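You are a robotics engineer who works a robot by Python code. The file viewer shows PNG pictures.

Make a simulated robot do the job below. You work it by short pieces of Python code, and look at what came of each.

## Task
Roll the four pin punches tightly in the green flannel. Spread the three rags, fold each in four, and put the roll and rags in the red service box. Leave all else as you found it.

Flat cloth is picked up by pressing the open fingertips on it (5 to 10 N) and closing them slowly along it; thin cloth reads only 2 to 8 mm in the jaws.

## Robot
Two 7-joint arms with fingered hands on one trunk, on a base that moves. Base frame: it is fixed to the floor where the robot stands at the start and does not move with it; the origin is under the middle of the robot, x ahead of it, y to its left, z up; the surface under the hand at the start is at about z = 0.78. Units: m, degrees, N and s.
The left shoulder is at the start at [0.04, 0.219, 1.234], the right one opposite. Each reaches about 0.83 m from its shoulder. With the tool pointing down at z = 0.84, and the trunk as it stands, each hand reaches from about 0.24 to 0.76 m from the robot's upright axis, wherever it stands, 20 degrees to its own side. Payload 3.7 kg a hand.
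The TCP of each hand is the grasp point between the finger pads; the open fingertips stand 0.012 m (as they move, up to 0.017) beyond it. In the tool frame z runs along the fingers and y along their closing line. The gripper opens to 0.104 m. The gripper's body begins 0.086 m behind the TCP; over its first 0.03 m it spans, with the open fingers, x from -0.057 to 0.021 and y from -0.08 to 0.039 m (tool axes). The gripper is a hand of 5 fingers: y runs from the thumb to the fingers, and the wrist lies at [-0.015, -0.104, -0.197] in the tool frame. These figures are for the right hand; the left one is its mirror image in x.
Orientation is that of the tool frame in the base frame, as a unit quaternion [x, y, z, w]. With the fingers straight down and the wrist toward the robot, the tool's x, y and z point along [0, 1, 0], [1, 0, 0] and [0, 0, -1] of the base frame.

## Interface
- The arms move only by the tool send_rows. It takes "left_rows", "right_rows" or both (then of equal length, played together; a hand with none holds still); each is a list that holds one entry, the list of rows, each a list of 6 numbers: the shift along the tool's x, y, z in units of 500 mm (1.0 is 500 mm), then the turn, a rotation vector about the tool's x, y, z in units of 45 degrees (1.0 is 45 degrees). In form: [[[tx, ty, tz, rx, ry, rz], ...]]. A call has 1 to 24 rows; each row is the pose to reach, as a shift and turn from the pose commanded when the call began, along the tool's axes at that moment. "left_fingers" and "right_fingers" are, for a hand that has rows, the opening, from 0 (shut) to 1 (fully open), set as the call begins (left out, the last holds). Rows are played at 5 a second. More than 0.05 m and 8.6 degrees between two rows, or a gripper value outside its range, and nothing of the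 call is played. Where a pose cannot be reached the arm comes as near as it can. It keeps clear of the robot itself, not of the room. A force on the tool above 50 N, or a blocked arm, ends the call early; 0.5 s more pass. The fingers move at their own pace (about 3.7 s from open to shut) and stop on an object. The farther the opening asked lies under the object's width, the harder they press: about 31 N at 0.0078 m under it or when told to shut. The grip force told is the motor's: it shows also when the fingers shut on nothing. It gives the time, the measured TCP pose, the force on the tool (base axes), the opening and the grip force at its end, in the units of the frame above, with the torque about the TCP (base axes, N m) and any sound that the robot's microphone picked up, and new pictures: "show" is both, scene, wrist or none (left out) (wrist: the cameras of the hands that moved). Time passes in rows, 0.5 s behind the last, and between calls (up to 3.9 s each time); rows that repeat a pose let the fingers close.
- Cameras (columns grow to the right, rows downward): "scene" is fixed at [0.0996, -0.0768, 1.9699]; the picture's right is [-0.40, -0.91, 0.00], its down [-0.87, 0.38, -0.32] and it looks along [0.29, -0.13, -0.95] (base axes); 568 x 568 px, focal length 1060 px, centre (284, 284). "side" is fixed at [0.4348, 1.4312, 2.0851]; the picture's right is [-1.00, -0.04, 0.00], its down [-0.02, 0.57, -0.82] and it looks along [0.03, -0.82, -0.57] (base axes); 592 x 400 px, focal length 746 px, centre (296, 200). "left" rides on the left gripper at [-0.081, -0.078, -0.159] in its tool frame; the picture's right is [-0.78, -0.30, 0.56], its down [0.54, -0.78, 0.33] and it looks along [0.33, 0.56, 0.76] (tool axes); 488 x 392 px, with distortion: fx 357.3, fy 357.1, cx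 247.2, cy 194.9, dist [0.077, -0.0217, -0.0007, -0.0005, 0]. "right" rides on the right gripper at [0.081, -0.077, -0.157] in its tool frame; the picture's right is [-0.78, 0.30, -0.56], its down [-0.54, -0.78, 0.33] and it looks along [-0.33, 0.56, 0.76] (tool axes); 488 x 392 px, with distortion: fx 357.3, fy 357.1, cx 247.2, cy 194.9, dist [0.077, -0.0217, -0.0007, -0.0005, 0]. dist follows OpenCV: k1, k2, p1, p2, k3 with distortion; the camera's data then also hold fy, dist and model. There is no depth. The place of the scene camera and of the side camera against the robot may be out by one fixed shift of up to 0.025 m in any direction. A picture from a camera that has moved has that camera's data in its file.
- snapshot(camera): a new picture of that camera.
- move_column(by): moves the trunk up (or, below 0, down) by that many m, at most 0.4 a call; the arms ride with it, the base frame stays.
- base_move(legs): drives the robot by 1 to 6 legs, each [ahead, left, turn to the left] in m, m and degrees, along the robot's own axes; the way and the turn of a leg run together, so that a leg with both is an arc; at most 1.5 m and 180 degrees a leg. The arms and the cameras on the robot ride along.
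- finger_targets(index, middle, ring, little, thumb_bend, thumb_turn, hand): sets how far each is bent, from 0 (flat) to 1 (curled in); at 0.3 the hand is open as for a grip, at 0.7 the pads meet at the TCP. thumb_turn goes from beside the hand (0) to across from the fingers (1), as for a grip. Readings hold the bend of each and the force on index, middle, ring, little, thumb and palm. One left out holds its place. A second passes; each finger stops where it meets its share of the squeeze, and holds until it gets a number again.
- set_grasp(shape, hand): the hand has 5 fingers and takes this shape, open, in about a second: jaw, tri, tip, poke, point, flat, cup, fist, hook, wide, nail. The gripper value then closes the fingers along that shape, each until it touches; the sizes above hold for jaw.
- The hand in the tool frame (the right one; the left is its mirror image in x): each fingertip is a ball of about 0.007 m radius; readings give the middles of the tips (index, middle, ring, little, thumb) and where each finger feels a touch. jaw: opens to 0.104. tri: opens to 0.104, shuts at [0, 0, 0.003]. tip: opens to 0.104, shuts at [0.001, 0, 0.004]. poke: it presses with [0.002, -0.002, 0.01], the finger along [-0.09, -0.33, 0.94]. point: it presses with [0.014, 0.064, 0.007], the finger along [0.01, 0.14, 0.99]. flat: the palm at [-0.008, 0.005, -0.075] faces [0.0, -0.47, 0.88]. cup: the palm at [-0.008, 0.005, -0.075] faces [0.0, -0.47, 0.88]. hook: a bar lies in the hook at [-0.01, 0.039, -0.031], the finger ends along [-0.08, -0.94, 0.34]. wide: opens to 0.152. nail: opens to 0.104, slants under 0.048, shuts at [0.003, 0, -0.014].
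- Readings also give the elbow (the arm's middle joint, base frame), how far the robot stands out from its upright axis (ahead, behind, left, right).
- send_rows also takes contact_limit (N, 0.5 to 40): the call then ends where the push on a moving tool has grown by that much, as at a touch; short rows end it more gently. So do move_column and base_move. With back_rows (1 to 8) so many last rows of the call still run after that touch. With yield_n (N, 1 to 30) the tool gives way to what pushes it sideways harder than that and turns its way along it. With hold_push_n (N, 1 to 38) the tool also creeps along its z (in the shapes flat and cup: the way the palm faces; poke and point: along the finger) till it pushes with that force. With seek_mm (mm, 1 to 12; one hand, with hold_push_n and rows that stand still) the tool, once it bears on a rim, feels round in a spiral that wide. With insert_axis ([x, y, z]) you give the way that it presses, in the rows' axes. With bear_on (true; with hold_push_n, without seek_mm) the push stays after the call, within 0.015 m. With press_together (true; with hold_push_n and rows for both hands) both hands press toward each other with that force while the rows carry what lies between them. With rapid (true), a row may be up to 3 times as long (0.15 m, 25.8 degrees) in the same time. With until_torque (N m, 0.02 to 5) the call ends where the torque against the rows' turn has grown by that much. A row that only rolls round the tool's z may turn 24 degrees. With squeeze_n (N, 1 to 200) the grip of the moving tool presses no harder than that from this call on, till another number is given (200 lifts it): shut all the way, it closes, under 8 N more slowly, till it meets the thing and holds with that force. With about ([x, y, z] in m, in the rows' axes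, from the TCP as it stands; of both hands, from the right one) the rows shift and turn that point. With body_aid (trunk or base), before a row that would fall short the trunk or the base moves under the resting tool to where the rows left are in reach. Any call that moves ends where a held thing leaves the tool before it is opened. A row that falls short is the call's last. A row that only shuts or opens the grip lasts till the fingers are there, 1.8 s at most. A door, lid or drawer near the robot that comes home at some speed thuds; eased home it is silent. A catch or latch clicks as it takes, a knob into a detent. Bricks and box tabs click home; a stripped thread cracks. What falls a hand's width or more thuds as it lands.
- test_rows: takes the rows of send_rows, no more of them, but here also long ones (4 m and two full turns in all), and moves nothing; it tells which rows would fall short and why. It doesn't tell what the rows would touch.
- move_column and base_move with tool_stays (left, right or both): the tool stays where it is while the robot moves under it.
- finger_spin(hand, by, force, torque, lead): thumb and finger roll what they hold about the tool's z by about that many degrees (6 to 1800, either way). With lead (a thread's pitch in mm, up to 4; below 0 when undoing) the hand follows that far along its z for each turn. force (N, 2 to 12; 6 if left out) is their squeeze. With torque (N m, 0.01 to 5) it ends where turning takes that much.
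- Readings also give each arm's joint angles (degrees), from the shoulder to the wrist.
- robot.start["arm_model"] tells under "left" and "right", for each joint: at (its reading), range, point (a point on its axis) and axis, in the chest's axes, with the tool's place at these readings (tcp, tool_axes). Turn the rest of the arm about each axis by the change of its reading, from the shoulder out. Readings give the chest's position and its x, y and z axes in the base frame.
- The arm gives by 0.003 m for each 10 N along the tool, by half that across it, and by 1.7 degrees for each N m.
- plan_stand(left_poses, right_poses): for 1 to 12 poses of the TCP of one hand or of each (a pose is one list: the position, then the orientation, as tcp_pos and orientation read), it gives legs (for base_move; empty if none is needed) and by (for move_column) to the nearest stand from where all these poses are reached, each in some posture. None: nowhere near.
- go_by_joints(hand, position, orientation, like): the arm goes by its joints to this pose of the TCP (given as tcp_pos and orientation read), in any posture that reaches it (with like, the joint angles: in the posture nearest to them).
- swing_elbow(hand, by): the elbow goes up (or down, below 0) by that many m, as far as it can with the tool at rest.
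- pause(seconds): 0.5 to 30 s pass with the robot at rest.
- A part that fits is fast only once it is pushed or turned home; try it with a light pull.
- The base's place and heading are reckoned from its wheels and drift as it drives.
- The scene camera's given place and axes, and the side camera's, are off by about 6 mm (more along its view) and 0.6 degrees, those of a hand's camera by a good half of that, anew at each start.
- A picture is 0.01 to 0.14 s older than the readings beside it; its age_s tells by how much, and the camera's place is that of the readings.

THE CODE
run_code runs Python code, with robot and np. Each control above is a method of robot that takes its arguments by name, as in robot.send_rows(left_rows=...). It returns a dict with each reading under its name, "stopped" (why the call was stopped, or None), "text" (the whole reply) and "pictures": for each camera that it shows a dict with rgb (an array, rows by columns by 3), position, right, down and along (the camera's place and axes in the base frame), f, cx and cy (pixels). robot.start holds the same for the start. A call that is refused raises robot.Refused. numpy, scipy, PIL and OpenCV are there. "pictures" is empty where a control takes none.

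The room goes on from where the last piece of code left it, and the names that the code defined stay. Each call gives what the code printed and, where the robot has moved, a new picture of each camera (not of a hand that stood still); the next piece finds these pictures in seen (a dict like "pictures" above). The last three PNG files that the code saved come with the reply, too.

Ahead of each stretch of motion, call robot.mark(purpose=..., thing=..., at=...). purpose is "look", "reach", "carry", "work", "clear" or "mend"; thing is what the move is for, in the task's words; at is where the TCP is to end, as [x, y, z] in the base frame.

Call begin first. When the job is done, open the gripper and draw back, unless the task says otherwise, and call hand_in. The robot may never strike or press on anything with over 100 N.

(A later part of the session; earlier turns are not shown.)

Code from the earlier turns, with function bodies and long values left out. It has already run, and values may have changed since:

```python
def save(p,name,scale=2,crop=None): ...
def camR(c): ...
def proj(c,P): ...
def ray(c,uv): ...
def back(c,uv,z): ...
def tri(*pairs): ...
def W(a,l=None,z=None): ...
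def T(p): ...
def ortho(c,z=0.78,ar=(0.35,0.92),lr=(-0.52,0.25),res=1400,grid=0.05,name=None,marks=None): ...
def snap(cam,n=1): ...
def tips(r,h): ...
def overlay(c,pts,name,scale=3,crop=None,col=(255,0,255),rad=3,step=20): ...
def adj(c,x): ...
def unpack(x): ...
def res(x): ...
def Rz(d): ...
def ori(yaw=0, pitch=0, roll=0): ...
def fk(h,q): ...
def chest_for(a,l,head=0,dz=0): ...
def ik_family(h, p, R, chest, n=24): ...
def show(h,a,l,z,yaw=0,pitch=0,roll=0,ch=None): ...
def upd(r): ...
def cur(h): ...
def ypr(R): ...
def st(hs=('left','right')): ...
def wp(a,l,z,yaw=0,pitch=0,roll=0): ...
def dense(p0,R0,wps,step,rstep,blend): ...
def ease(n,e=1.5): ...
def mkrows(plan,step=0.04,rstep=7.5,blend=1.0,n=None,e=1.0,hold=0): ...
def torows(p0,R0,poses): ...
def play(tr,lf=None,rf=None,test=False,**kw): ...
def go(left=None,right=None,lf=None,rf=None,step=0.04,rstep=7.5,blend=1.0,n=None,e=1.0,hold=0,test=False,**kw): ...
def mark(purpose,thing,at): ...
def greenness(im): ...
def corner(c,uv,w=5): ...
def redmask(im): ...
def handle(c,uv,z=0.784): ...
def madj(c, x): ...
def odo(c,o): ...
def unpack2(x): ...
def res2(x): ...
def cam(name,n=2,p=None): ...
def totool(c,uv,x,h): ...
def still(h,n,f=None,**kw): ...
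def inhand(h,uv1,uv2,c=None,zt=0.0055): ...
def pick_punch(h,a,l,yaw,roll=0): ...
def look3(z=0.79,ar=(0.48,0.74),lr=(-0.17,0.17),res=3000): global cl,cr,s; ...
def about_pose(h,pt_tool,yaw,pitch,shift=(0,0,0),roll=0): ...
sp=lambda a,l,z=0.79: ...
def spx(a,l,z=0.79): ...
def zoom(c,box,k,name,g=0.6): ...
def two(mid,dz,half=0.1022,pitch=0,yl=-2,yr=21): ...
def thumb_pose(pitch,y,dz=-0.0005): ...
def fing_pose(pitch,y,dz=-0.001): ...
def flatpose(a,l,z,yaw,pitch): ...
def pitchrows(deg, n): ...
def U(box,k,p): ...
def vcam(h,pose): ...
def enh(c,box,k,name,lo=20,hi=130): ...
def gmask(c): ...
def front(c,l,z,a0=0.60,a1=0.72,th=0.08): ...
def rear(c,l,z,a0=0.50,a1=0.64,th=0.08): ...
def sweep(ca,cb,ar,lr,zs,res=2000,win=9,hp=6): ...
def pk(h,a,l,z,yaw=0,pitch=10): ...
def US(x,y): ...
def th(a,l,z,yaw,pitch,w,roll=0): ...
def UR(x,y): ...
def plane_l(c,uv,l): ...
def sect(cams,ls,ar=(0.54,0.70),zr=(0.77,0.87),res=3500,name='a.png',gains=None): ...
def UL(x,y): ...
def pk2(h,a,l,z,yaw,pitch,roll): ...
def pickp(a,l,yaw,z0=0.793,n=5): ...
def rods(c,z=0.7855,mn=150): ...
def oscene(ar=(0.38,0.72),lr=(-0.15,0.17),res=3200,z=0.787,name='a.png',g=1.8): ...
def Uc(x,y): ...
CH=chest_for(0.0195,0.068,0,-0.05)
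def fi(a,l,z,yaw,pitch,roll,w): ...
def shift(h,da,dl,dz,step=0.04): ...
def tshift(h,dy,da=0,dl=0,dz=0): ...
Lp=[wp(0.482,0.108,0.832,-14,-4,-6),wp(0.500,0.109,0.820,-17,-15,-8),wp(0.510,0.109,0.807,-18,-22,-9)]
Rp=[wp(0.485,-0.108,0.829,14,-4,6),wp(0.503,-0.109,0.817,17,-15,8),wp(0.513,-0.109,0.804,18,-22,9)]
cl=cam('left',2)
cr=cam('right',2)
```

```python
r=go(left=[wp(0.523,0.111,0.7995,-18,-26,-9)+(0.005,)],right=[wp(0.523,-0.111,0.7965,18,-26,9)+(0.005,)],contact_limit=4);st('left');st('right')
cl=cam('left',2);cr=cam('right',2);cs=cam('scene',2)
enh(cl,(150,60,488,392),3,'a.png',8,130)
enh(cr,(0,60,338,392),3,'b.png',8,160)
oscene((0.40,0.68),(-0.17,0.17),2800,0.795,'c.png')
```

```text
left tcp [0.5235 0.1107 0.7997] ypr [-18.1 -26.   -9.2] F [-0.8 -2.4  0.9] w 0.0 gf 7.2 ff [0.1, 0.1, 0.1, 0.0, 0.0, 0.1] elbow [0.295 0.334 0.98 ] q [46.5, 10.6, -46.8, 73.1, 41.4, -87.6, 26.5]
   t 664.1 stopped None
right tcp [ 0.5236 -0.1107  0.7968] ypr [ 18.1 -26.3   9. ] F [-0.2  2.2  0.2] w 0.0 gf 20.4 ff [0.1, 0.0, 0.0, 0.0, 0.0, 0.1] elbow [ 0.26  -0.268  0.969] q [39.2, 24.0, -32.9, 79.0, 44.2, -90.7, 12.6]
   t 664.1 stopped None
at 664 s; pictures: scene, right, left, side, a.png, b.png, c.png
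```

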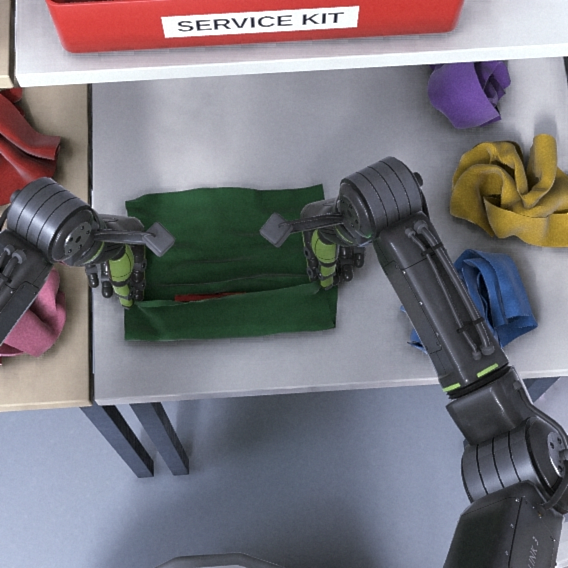

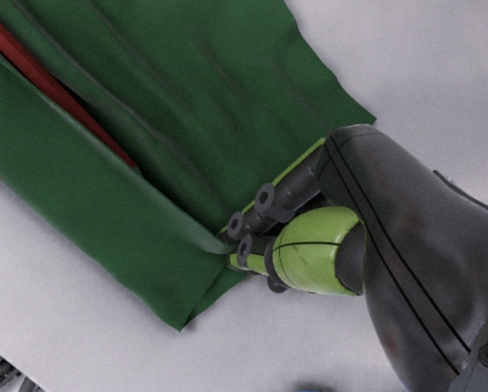

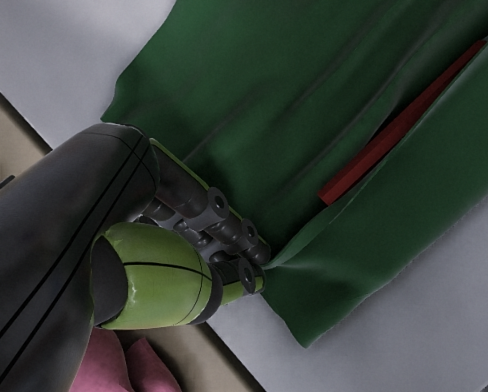

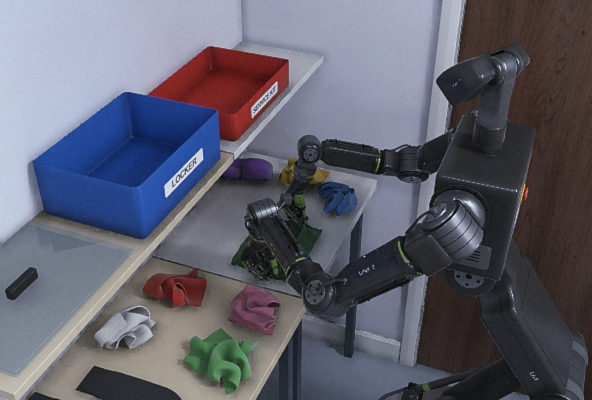

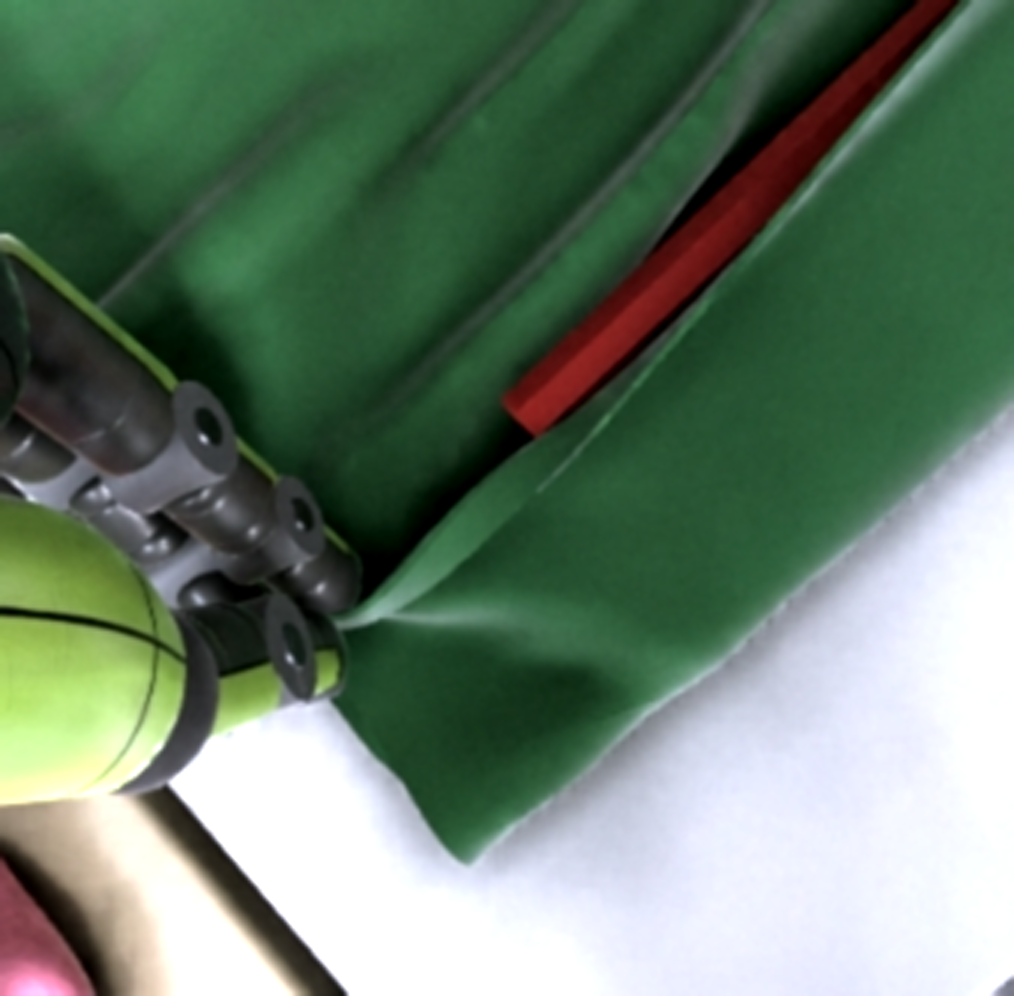

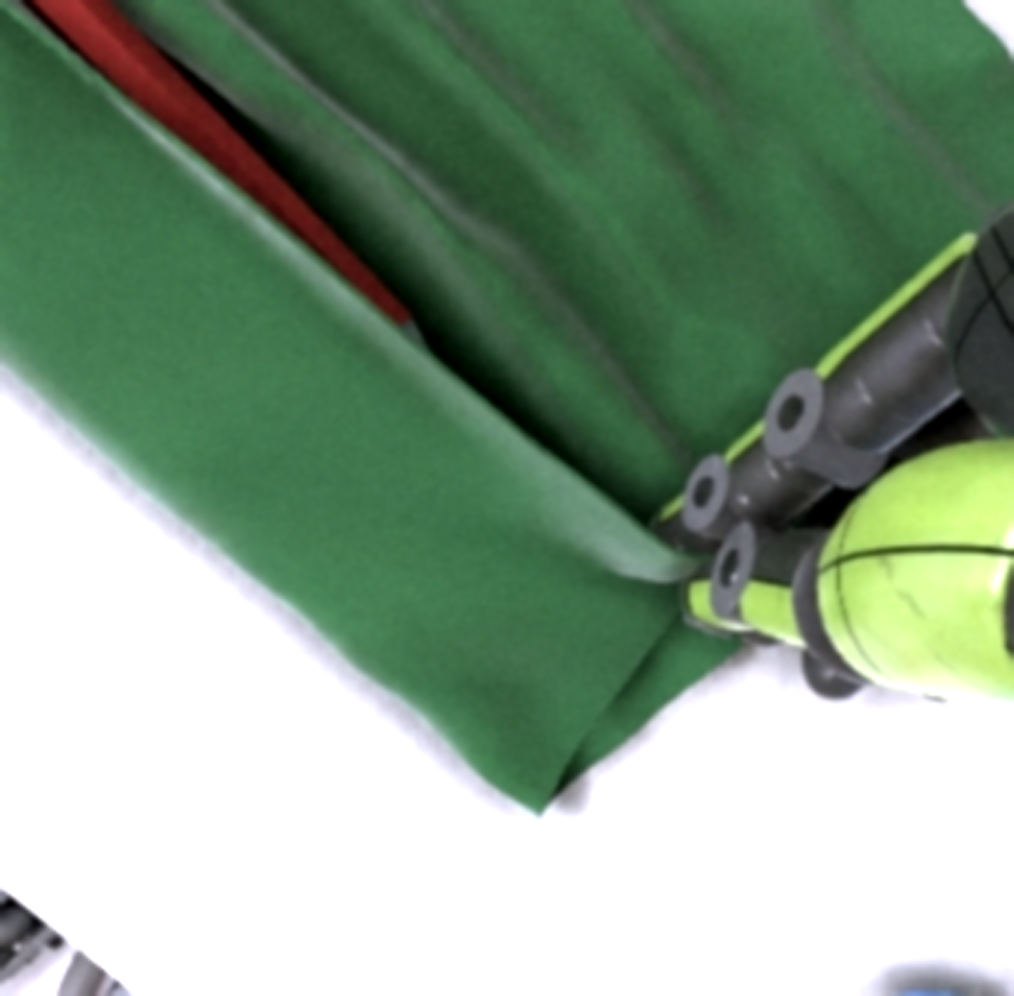

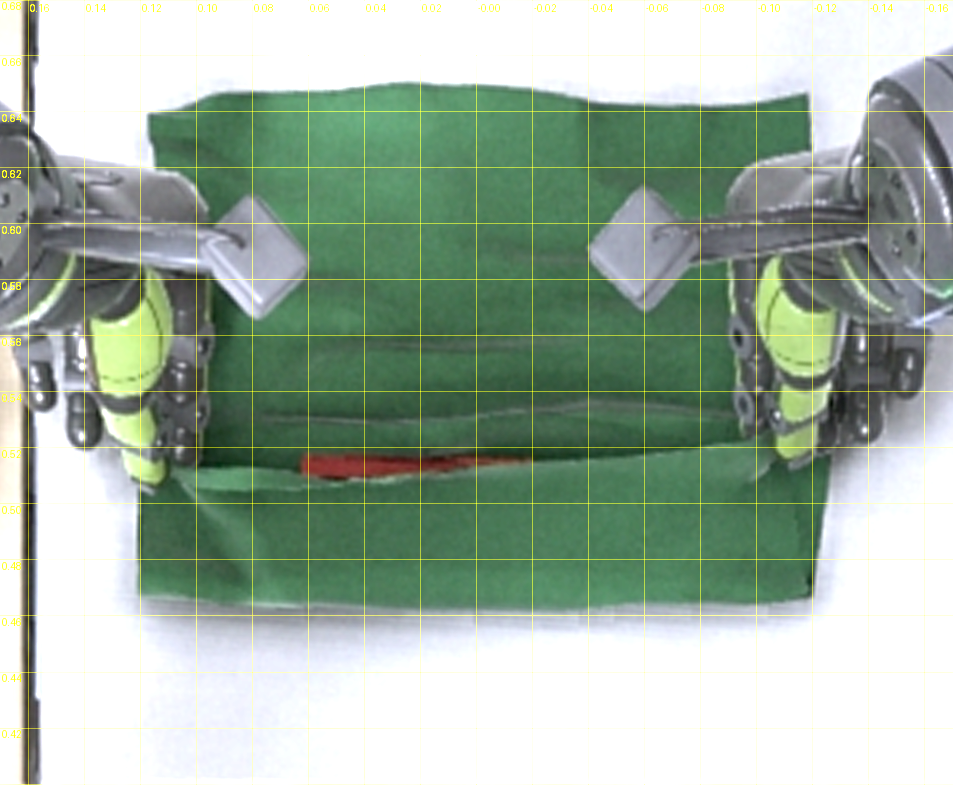

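```python
mark('clear','green flannel',[0.55,0.108,0.81])
r=go(left=[wp(0.524,0.109,0.8015,-18,-24,-9)+(0.001,)],right=[wp(0.524,-0.109,0.7985,18,-24,9)+(0.001,)],lf=0.13,rf=0.13,hold=1);st('left');st('right')
r=go(left=[wp(0.556,0.105,0.802,-16,-14,-6)+(0.008,),wp(0.59,0.105,0.825,-12,-5,-2)],right=[wp(0.556,-0.107,0.799,16,-14,6)+(0.008,),wp(0.59,-0.107,0.822,12,-5,2)]);st('left');st('right')
cl=cam('left',2);cr=cam('right',2);cs=cam('scene',3)
enh(cl,(150,60,488,392),3,'a.png',8,130)
enh(cr,(0,60,338,392),3,'b.png',8,160)
oscene((0.40,0.68),(-0.17,0.17),2800,0.795,'c.png')
```

```text
left tcp [0.5235 0.1098 0.801 ] ypr [-17.8 -24.2  -8.5] F [-0.3 -0.5  0.8] w 0.0146 gf 0.0 ff [0.1, 0.1, 0.0, 0.0, 0.0, 0.0] elbow [0.291 0.337 0.977] q [45.8, 11.3, -47.0, 75.4, 40.3, -87.0, 27.5]
   t 665.3 stopped None
right tcp [ 0.5243 -0.1105  0.7985] ypr [ 17.9 -23.8   8.9] F [0.1 0.4 0.2] w 0.0148 gf 0.0 ff [0.0, 0.1, 0.1, 0.1, 0.0, 0.0] elbow [ 0.253 -0.273  0.965] q [37.8, 24.9, -32.2, 81.7, 43.7, -89.1, 13.0]
   t 665.3 stopped None
left tcp [0.5905 0.105  0.8252] ypr [-11.7  -5.   -2.4] F [-0.1 -0.4  0.3] w 0.0148 gf 0.1 ff [0.1, 0.0, 0.1, 0.0, 0.1, 0.1] elbow [0.294 0.34  0.98 ] q [46.8, 12.0, -49.9, 78.9, 25.9, -75.0, 34.5]
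   t 667.2 stopped None
right tcp [ 0.5895 -0.1062  0.8218] ypr [12.2 -5.2  1.8] F [0.1 0.5 0.2] w 0.0151 gf 0.1 ff [0.0, 0.0, 0.1, 0.0, 0.1, 0.1] elbow [ 0.251 -0.271  0.961] q [37.0, 24.5, -32.1, 86.1, 31.2, -75.4, 17.1]
   t 667.2 stopped None
at 667 s; pictures: scene, right, left, side, a.png, b.png, c.png
```

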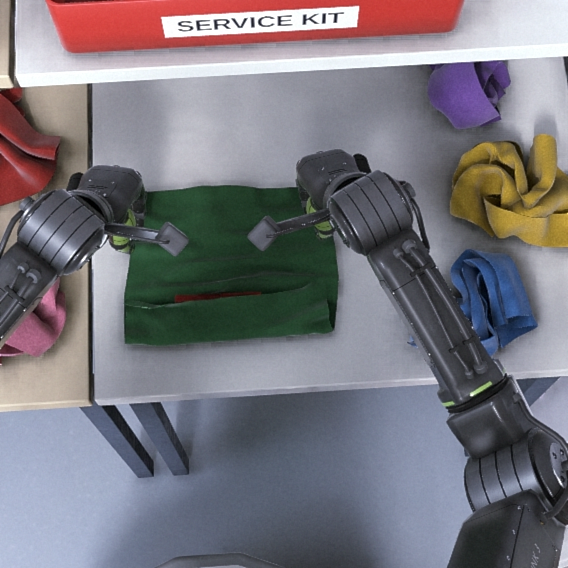

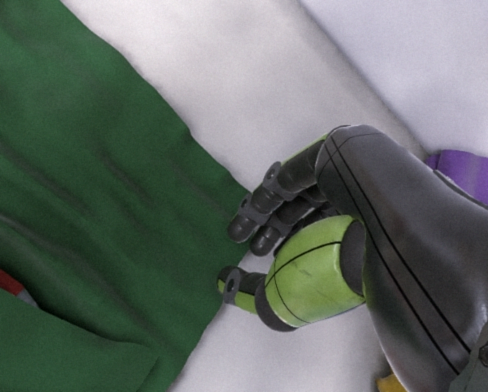

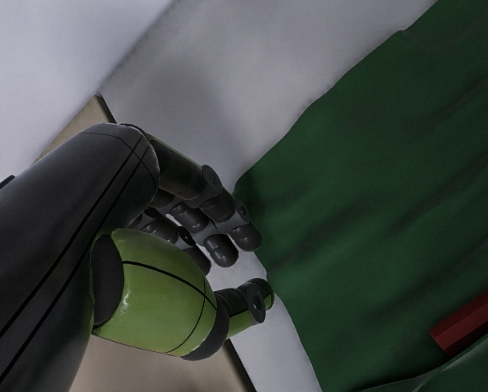

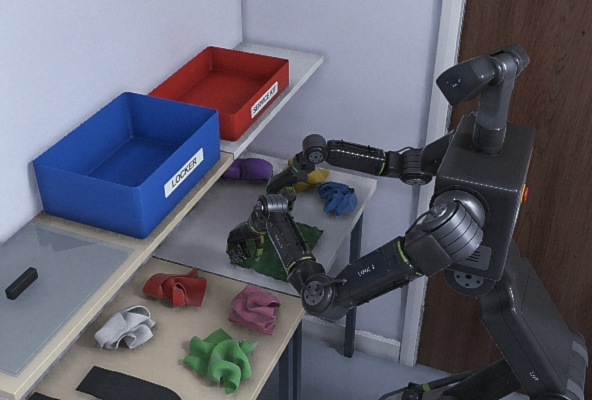

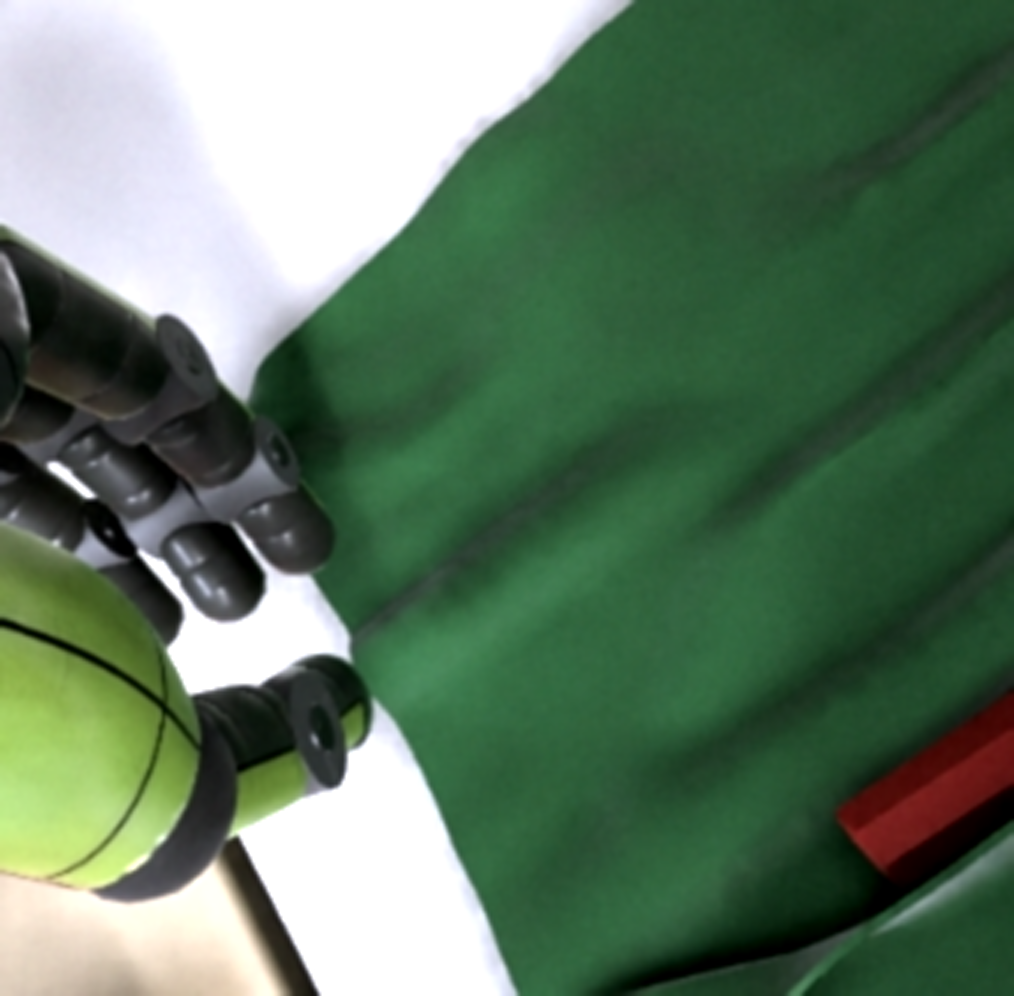

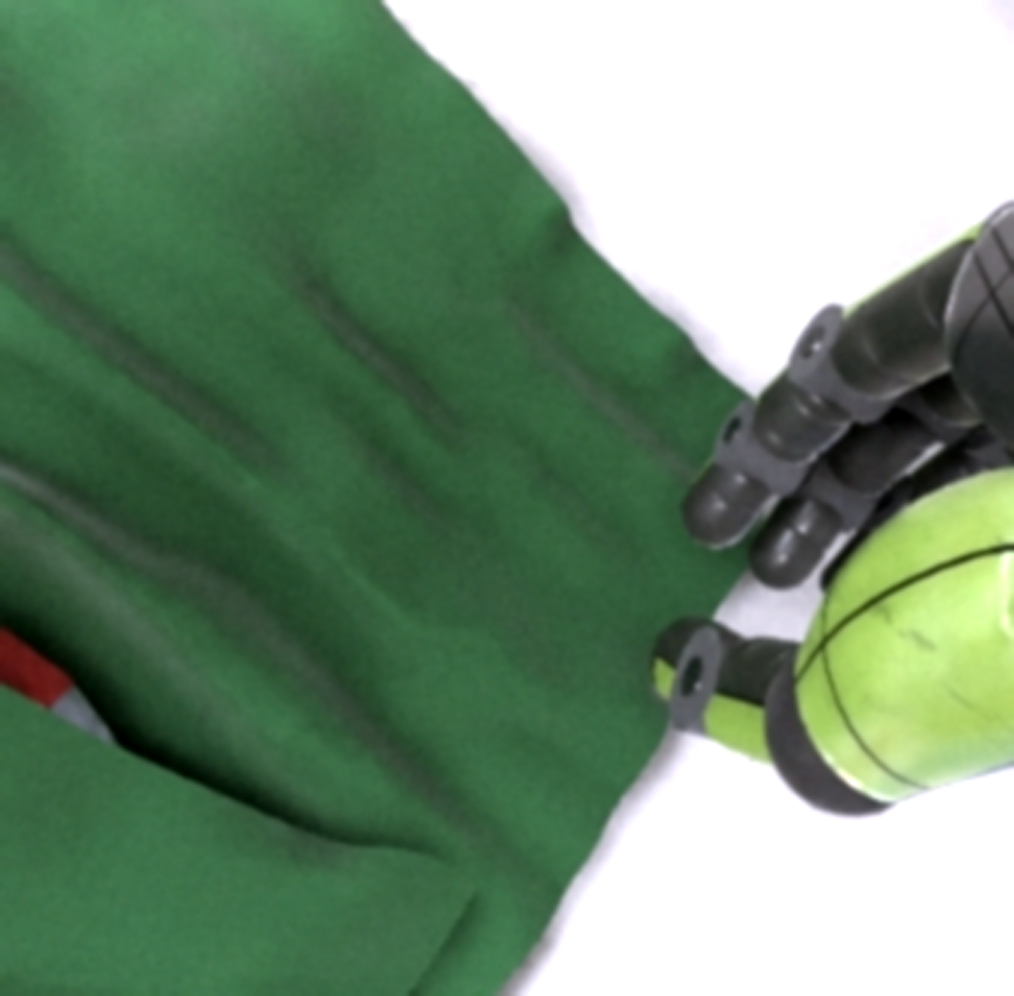

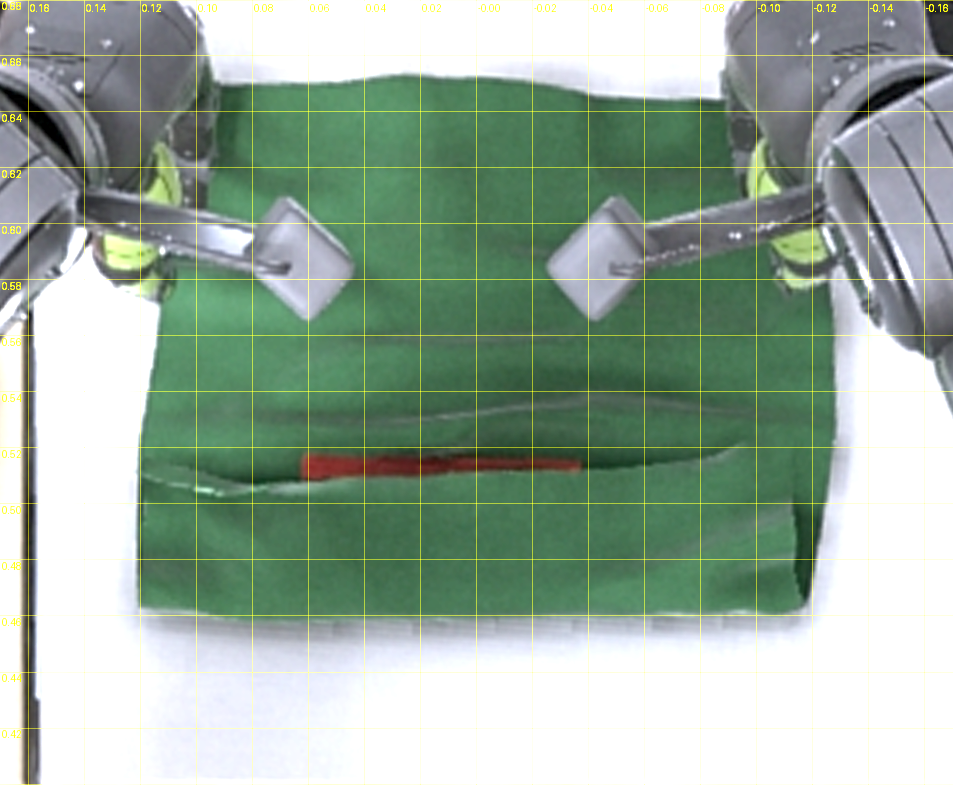

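```python
print([T(back(cl,uv,0.783)).round(4) for uv in [(238,180),(283,138),(267,272),(300,345)]])
print([T(back(cr,uv,0.780)).round(4) for uv in [(248,192),(230,175),(188,128),(245,252),(222,305)]])
oscene((0.56,0.70),(-0.17,0.17),2800,0.781,'a.png')
for h,s in (('left',1),('right',-1)):
    show(h,0.70,0.10*s,0.80,-8*s,10,0,CH)
    show(h,0.59,0.105*s,0.95,-8*s,15,0,CH)
```

```text
[array([0.6623, 0.0915, 0.783 ]), array([0.6613, 0.0482, 0.783 ]), array([0.5956, 0.1113, 0.783 ]), array([0.5508, 0.1185, 0.783 ])]
[array([ 0.65  , -0.1005,  0.78  ]), array([ 0.6498, -0.0823,  0.78  ]), array([ 0.654 , -0.0384,  0.78  ]), array([ 0.6123, -0.1238,  0.78  ]), array([ 0.5742, -0.13  ,  0.78  ])]
left (0.7, 0.1, 0.8, -8, 10, 0)
    0 [ 43. -12. -12.  50.  -9. -48.  12.] [0.286 0.219 0.972] [0.566 0.134 0.976]
    15 [ 45.  -6. -26.  50.  -1. -49.  21.] [0.295 0.246 0.976] [0.566 0.134 0.976]
    30 [ 48.  -1. -39.  50.   7. -49.  29.] [0.307 0.271 0.986] [0.566 0.134 0.976]
    45 [ 53.   3. -53.  50.  14. -47.  38.] [0.32  0.291 1.002] [0.566 0.134 0.976]
    60 [ 58.   6. -67.  50.  22. -45.  47.] [0.333 0.305 1.024] [0.566 0.134 0.976]
    75 [ 64.   8. -82.  50.  29. -43.  55.] [0.345 0.313 1.049] [0.566 0.134 0.976]
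    90 [ 70.   8. -96.  50.  36. -39.  64.] [0.357 0.314 1.075] [0.566 0.134 0.976]
left (0.59, 0.105, 0.95, -8, 15, 0)
    0 [ 30. -11. -18. 102. -10. -83.   9.] [0.231 0.222 0.925] [0.442 0.141 1.114]
    15 [ 34.  -1. -28. 102.  -3. -84.  21.] [0.253 0.275 0.933] [0.442 0.141 1.114]
    30 [ 41.   9. -38. 102.   5. -84.  34.] [0.276 0.324 0.955] [0.442 0.141 1.114]
    45 [ 48.  17. -50. 102.  12. -82.  46.] [0.298 0.365 0.99 ] [0.442 0.141 1.114]
    60 [ 58.  23. -63. 102.  19. -79.  57.] [0.319 0.396 1.036] [0.442 0.141 1.114]
    75 [ 70.  27. -78. 102.  26. -74.  69.] [0.335 0.413 1.089] [0.442 0.141 1.114]
    90 [ 83.  28. -94. 102.  31. -68.  80.] [0.347 0.417 1.146] [0.442 0.141 1.114]
right (0.7, -0.1, 0.8, 8, 10, 0)
    0 [ 39.  -1.  -1.  60.   6. -52.  -8.] [ 0.274 -0.143  0.951] [ 0.566 -0.134  0.976]
    15 [ 40.   6. -15.  60.  12. -51.   2.] [ 0.277 -0.178  0.955] [ 0.566 -0.134  0.976]
    30 [ 43.  13. -28.  60.  19. -49.  12.] [ 0.283 -0.21   0.968] [ 0.566 -0.134  0.976]
    45 [ 47.  18. -43.  60.  25. -46.  22.] [ 0.292 -0.238  0.987] [ 0.566 -0.134  0.976]
    60 [ 53.  23. -58.  60.  31. -42.  31.] [ 0.303 -0.259  1.013] [ 0.566 -0.134  0.976]
    75 [ 60.  26. -74.  60.  36. -38.  41.] [ 0.316 -0.272  1.043] [ 0.566 -0.134  0.976]
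    90 [ 68.  27. -91.  60.  40. -33.  52.] [ 0.329 -0.276  1.075] [ 0.566 -0.134  0.976]
right (0.59, -0.105, 0.95, 8, 15, 0)
    0 [ 28.  -1.  -1. 109.   5. -85.  -5.] [ 0.226 -0.146  0.914] [ 0.442 -0.141  1.113]
    15 [ 29.  11. -11. 109.  12. -83.   8.] [ 0.229 -0.207  0.922] [ 0.442 -0.141  1.113]
    30 [ 33.  22. -21. 109.  18. -80.  20.] [ 0.235 -0.264  0.945] [ 0.442 -0.141  1.113]
    45 [ 39.  33. -33. 109.  24. -75.  32.] [ 0.243 -0.312  0.982] [ 0.442 -0.141  1.113]
    60 [ 48.  41. -48. 109.  28. -69.  44.] [ 0.252 -0.349  1.03 ] [ 0.442 -0.141  1.113]
    75 [ 62.  48. -68. 108.  32. -63.  56.] [ 0.263 -0.372  1.086] [ 0.442 -0.141  1.113]
    90 [ 80.  50. -90. 108.  34. -56.  68.] [ 0.275 -0.38   1.146] [ 0.442 -0.141  1.113]
at 667 s; pictures: a.png
```

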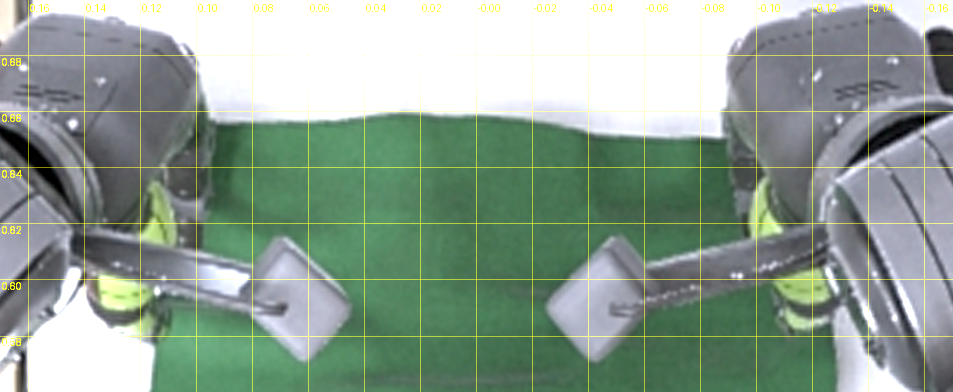

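```python
mark('reach','green flannel',[0.63,0.097,0.795])
r=go(left=[wp(0.629,0.097,0.81,-8,0,0)+(0.02,),wp(0.629,0.097,0.797,-8,0,0)+(0.006,)],right=[wp(0.625,-0.103,0.807,8,0,0)+(0.02,),wp(0.625,-0.103,0.792,8,0,0)+(0.006,)],lf=0.25,rf=0.25)
r=still(['left','right'],3,None,hold_push_n=6);st('left');st('right')
cl=cam('left',2);cr=cam('right',2)
enh(cl,(170,160,370,360),4,'a.png',8,130)
enh(cr,(130,160,330,360),4,'b.png',8,160)
```

```text
left tcp [0.6285 0.0971 0.7953] ypr [-8.1  0.2  0. ] F [ 1.  -0.3  4.5] w 0.027 gf 0.0 ff [0.0, 0.1, 0.0, 0.0, 0.1, 0.1] elbow [0.298 0.313 0.98 ] q [47.3, 7.1, -51.7, 67.3, 17.2, -65.1, 37.7]
   t 670.4 stopped None
right tcp [ 0.6248 -0.1031  0.7881] ypr [8.1 0.4 0.3] F [-0.4  0.4  5.9] w 0.0268 gf 0.0 ff [0.1, 0.0, 0.1, 0.0, 0.1, 0.0] elbow [ 0.253 -0.249  0.953] q [36.5, 20.5, -33.3, 77.2, 23.0, -63.9, 19.7]
   t 670.4 stopped None
at 670 s; pictures: scene, right, left, side, a.png, b.png
```

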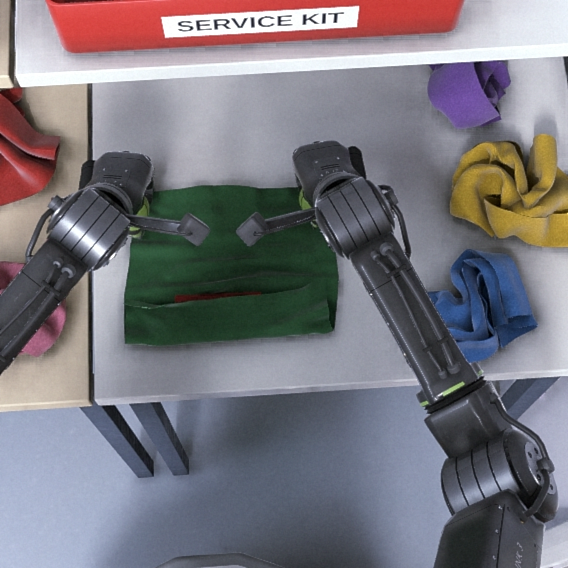

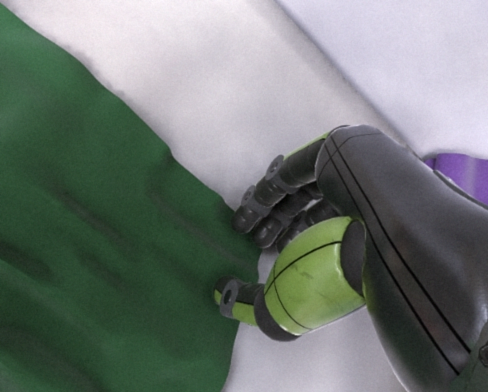

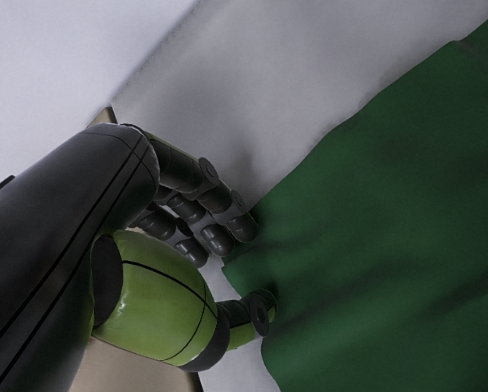

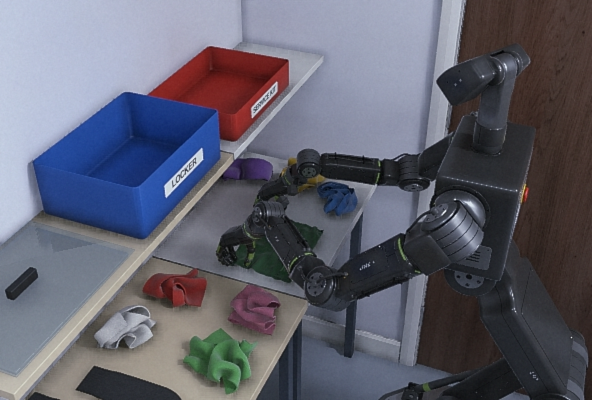

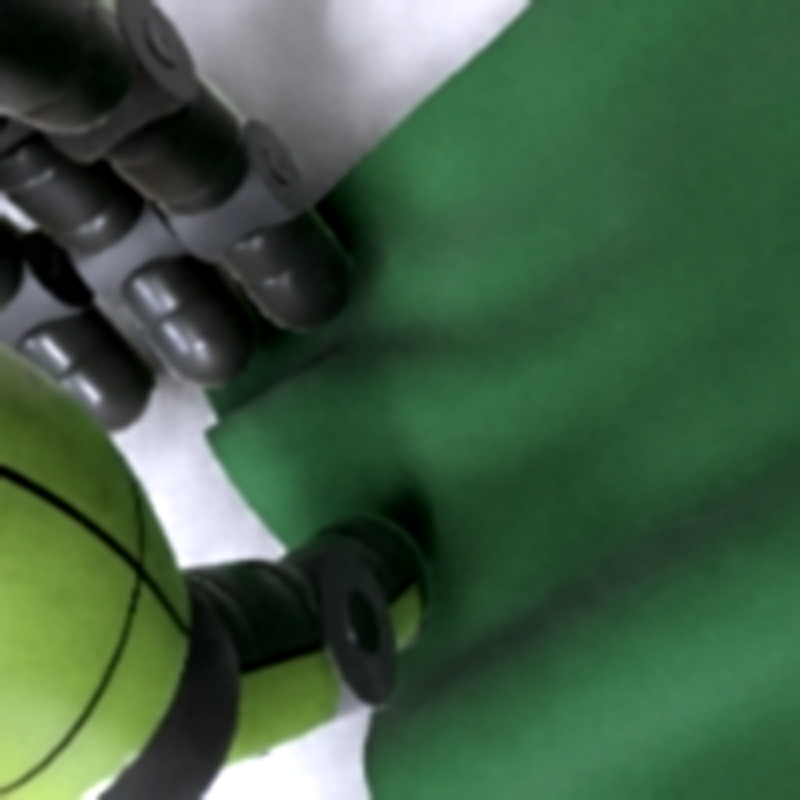

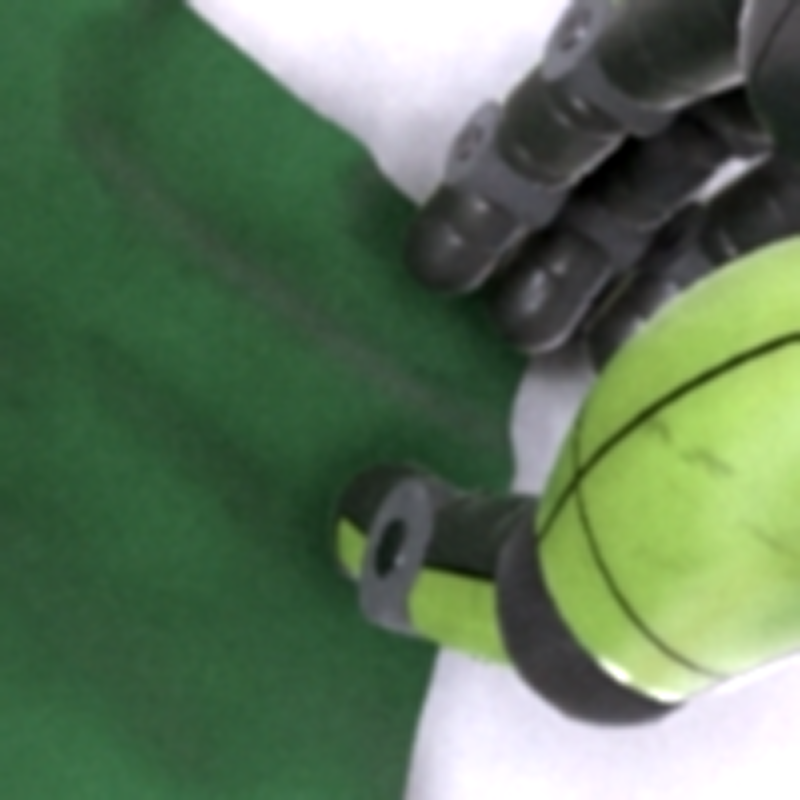

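```python
mark('work','green flannel',[0.65,0.10,0.81])
r=still(['left','right'],7,0.0,hold_push_n=6,squeeze_n=20);st('left');st('right')
r=go(left=[wp(0.645,0.099,0.808,-8,4,0)+(0.008,)],right=[wp(0.641,-0.105,0.802,8,4,0)+(0.008,)]);st('left');st('right')
cl=cam('left',2);cr=cam('right',2);cs=cam('scene',2)
enh(cl,(170,130,420,380),4,'a.png',8,130)
enh(cr,(80,130,330,380),4,'b.png',8,160)
```

```text
left tcp [0.6286 0.0961 0.796 ] ypr [-8.1  0.2  0. ] F [-0.4 -0.8  6.4] w 0.0 gf 19.8 ff [0.1, 0.0, 0.1, 0.0, 0.0, 0.1] elbow [0.298 0.312 0.98 ] q [47.4, 6.9, -51.6, 67.0, 17.3, -65.1, 37.5]
   t 674.1 stopped None
right tcp [ 0.626  -0.1028  0.7895] ypr [8.  0.6 0.2] F [ 0.5 -0.   5.4] w 0.0 gf 19.8 ff [0.1, 0.0, 0.0, 0.0, 0.0, 0.1] elbow [ 0.254 -0.249  0.954] q [36.7, 20.4, -33.3, 77.1, 22.8, -63.9, 19.7]
   t 674.1 stopped None
left tcp [0.6445 0.099  0.8042] ypr [-8.3  3.9  0.2] F [-0.2 -3.1  0.2] w 0.0 gf 20.1 ff [0.0, 0.1, 0.0, 0.0, 0.0, 0.1] elbow [0.299 0.315 0.981] q [47.7, 7.4, -51.4, 67.0, 15.3, -62.0, 38.0]
   t 675.3 stopped None
right tcp [ 0.6402 -0.1046  0.7979] ypr [ 8.2  3.8 -0.1] F [-0.6  3.3  0.1] w 0.0 gf 19.6 ff [0.0, 0.0, 0.0, 0.0, 0.0, 0.0] elbow [ 0.256 -0.25   0.955] q [37.0, 20.5, -32.9, 76.8, 21.9, -61.1, 19.4]
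   t 675.3 stopped None
at 675 s; pictures: scene, right, left, side, a.png, b.png
```

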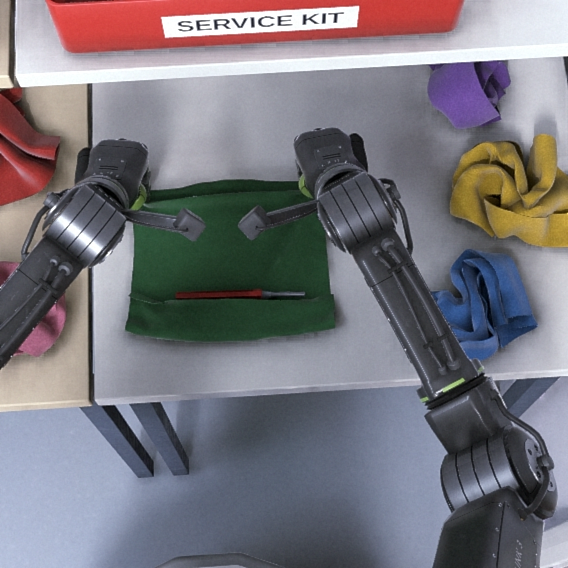

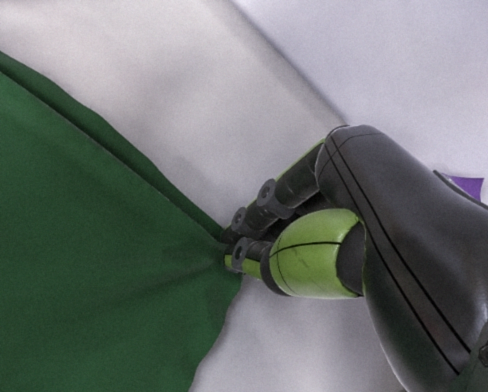

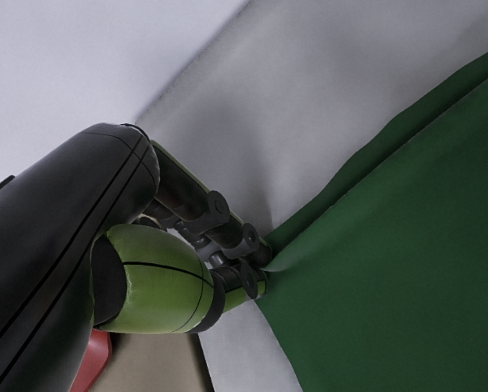

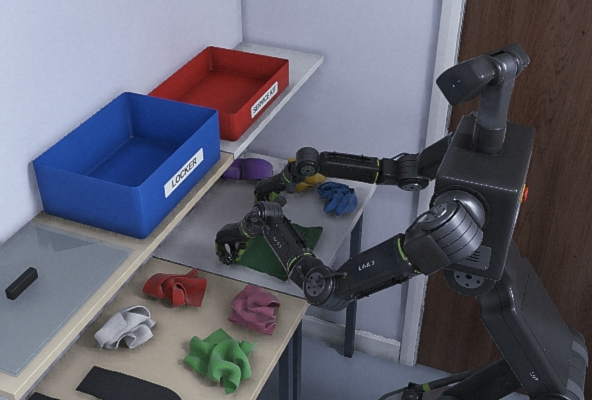

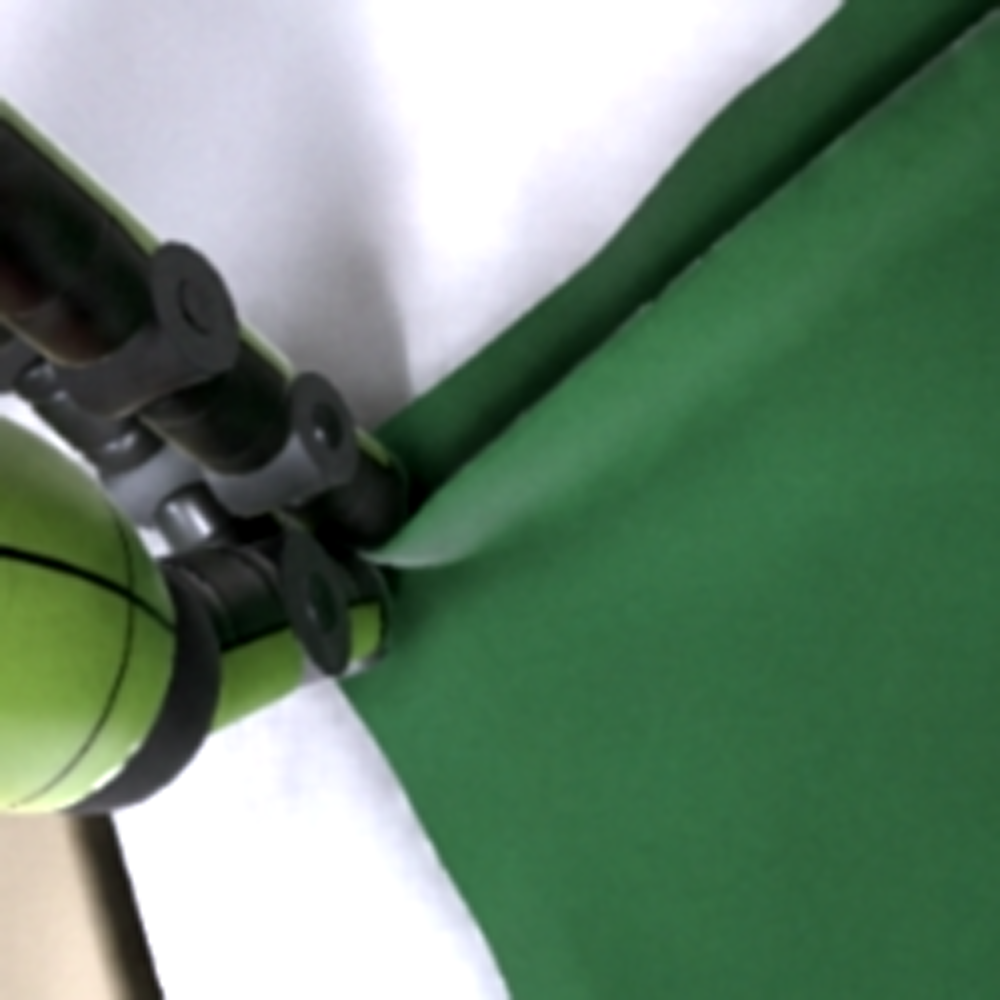

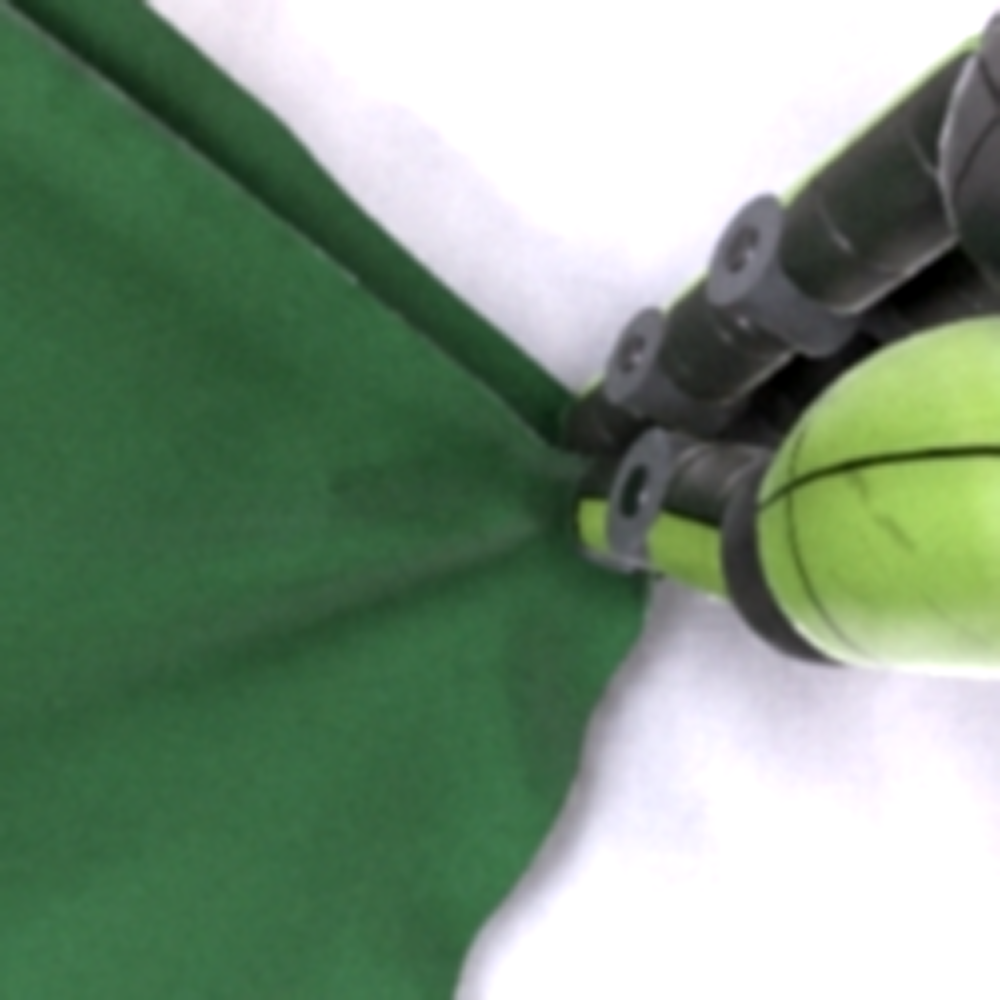

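```python
mark('work','green flannel',[0.735,0.096,0.805])
r=go(left=[wp(0.668,0.096,0.805,-8,6,0)+(0.008,)],right=[wp(0.668,-0.102,0.799,8,6,0)+(0.008,)]);st('left');st('right')
r=upd(robot.base_move(legs=[[0.065,0,0]]));st('left');st('right')
cl=cam('left',2);cr=cam('right',2);cs=cam('scene',3)
oscene((0.44,0.80),(-0.17,0.17),2800,0.79,'a.png')
```

```text
left tcp [0.6688 0.097  0.8044] ypr [-7.7  6.  -0. ] F [-0.4 -0.7  0. ] w 0.0 gf 20.1 ff [0.0, 0.1, 0.0, 0.0, 0.1, 0.0] elbow [0.307 0.302 0.99 ] q [49.7, 5.1, -50.9, 60.2, 14.4, -57.0, 37.4]
   t 676.6 stopped None
right tcp [ 0.6684 -0.1025  0.7991] ypr [7.8 5.7 0.1] F [-0.6  0.8  0.3] w 0.0 gf 19.5 ff [0.0, 0.0, 0.0, 0.0, 0.1, 0.0] elbow [ 0.271 -0.237  0.964] q [40.4, 18.0, -32.8, 69.6, 21.7, -56.6, 17.8]
   t 676.6 stopped None
left tcp [0.7325 0.0971 0.8047] ypr [-7.7  6.  -0. ] F [ 0.1 -0.5  0.3] w 0.0 gf 19.9 ff [0.0, 0.1, 0.0, 0.1, 0.0, 0.0] elbow [0.371 0.303 0.99 ] q [49.7, 5.1, -50.9, 60.5, 14.3, -57.2, 37.5]
   t 678.3 stopped None
right tcp [ 0.7324 -0.102   0.7991] ypr [7.8 5.7 0.1] F [-0.3 -0.1  0.1] w 0.0 gf 19.7 ff [0.0, 0.1, 0.1, 0.0, 0.0, 0.1] elbow [ 0.335 -0.237  0.964] q [40.3, 18.0, -32.8, 69.8, 21.6, -56.6, 17.9]
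   t 678.3 stopped None
at 678 s; pictures: scene, right, left, side, a.png
```

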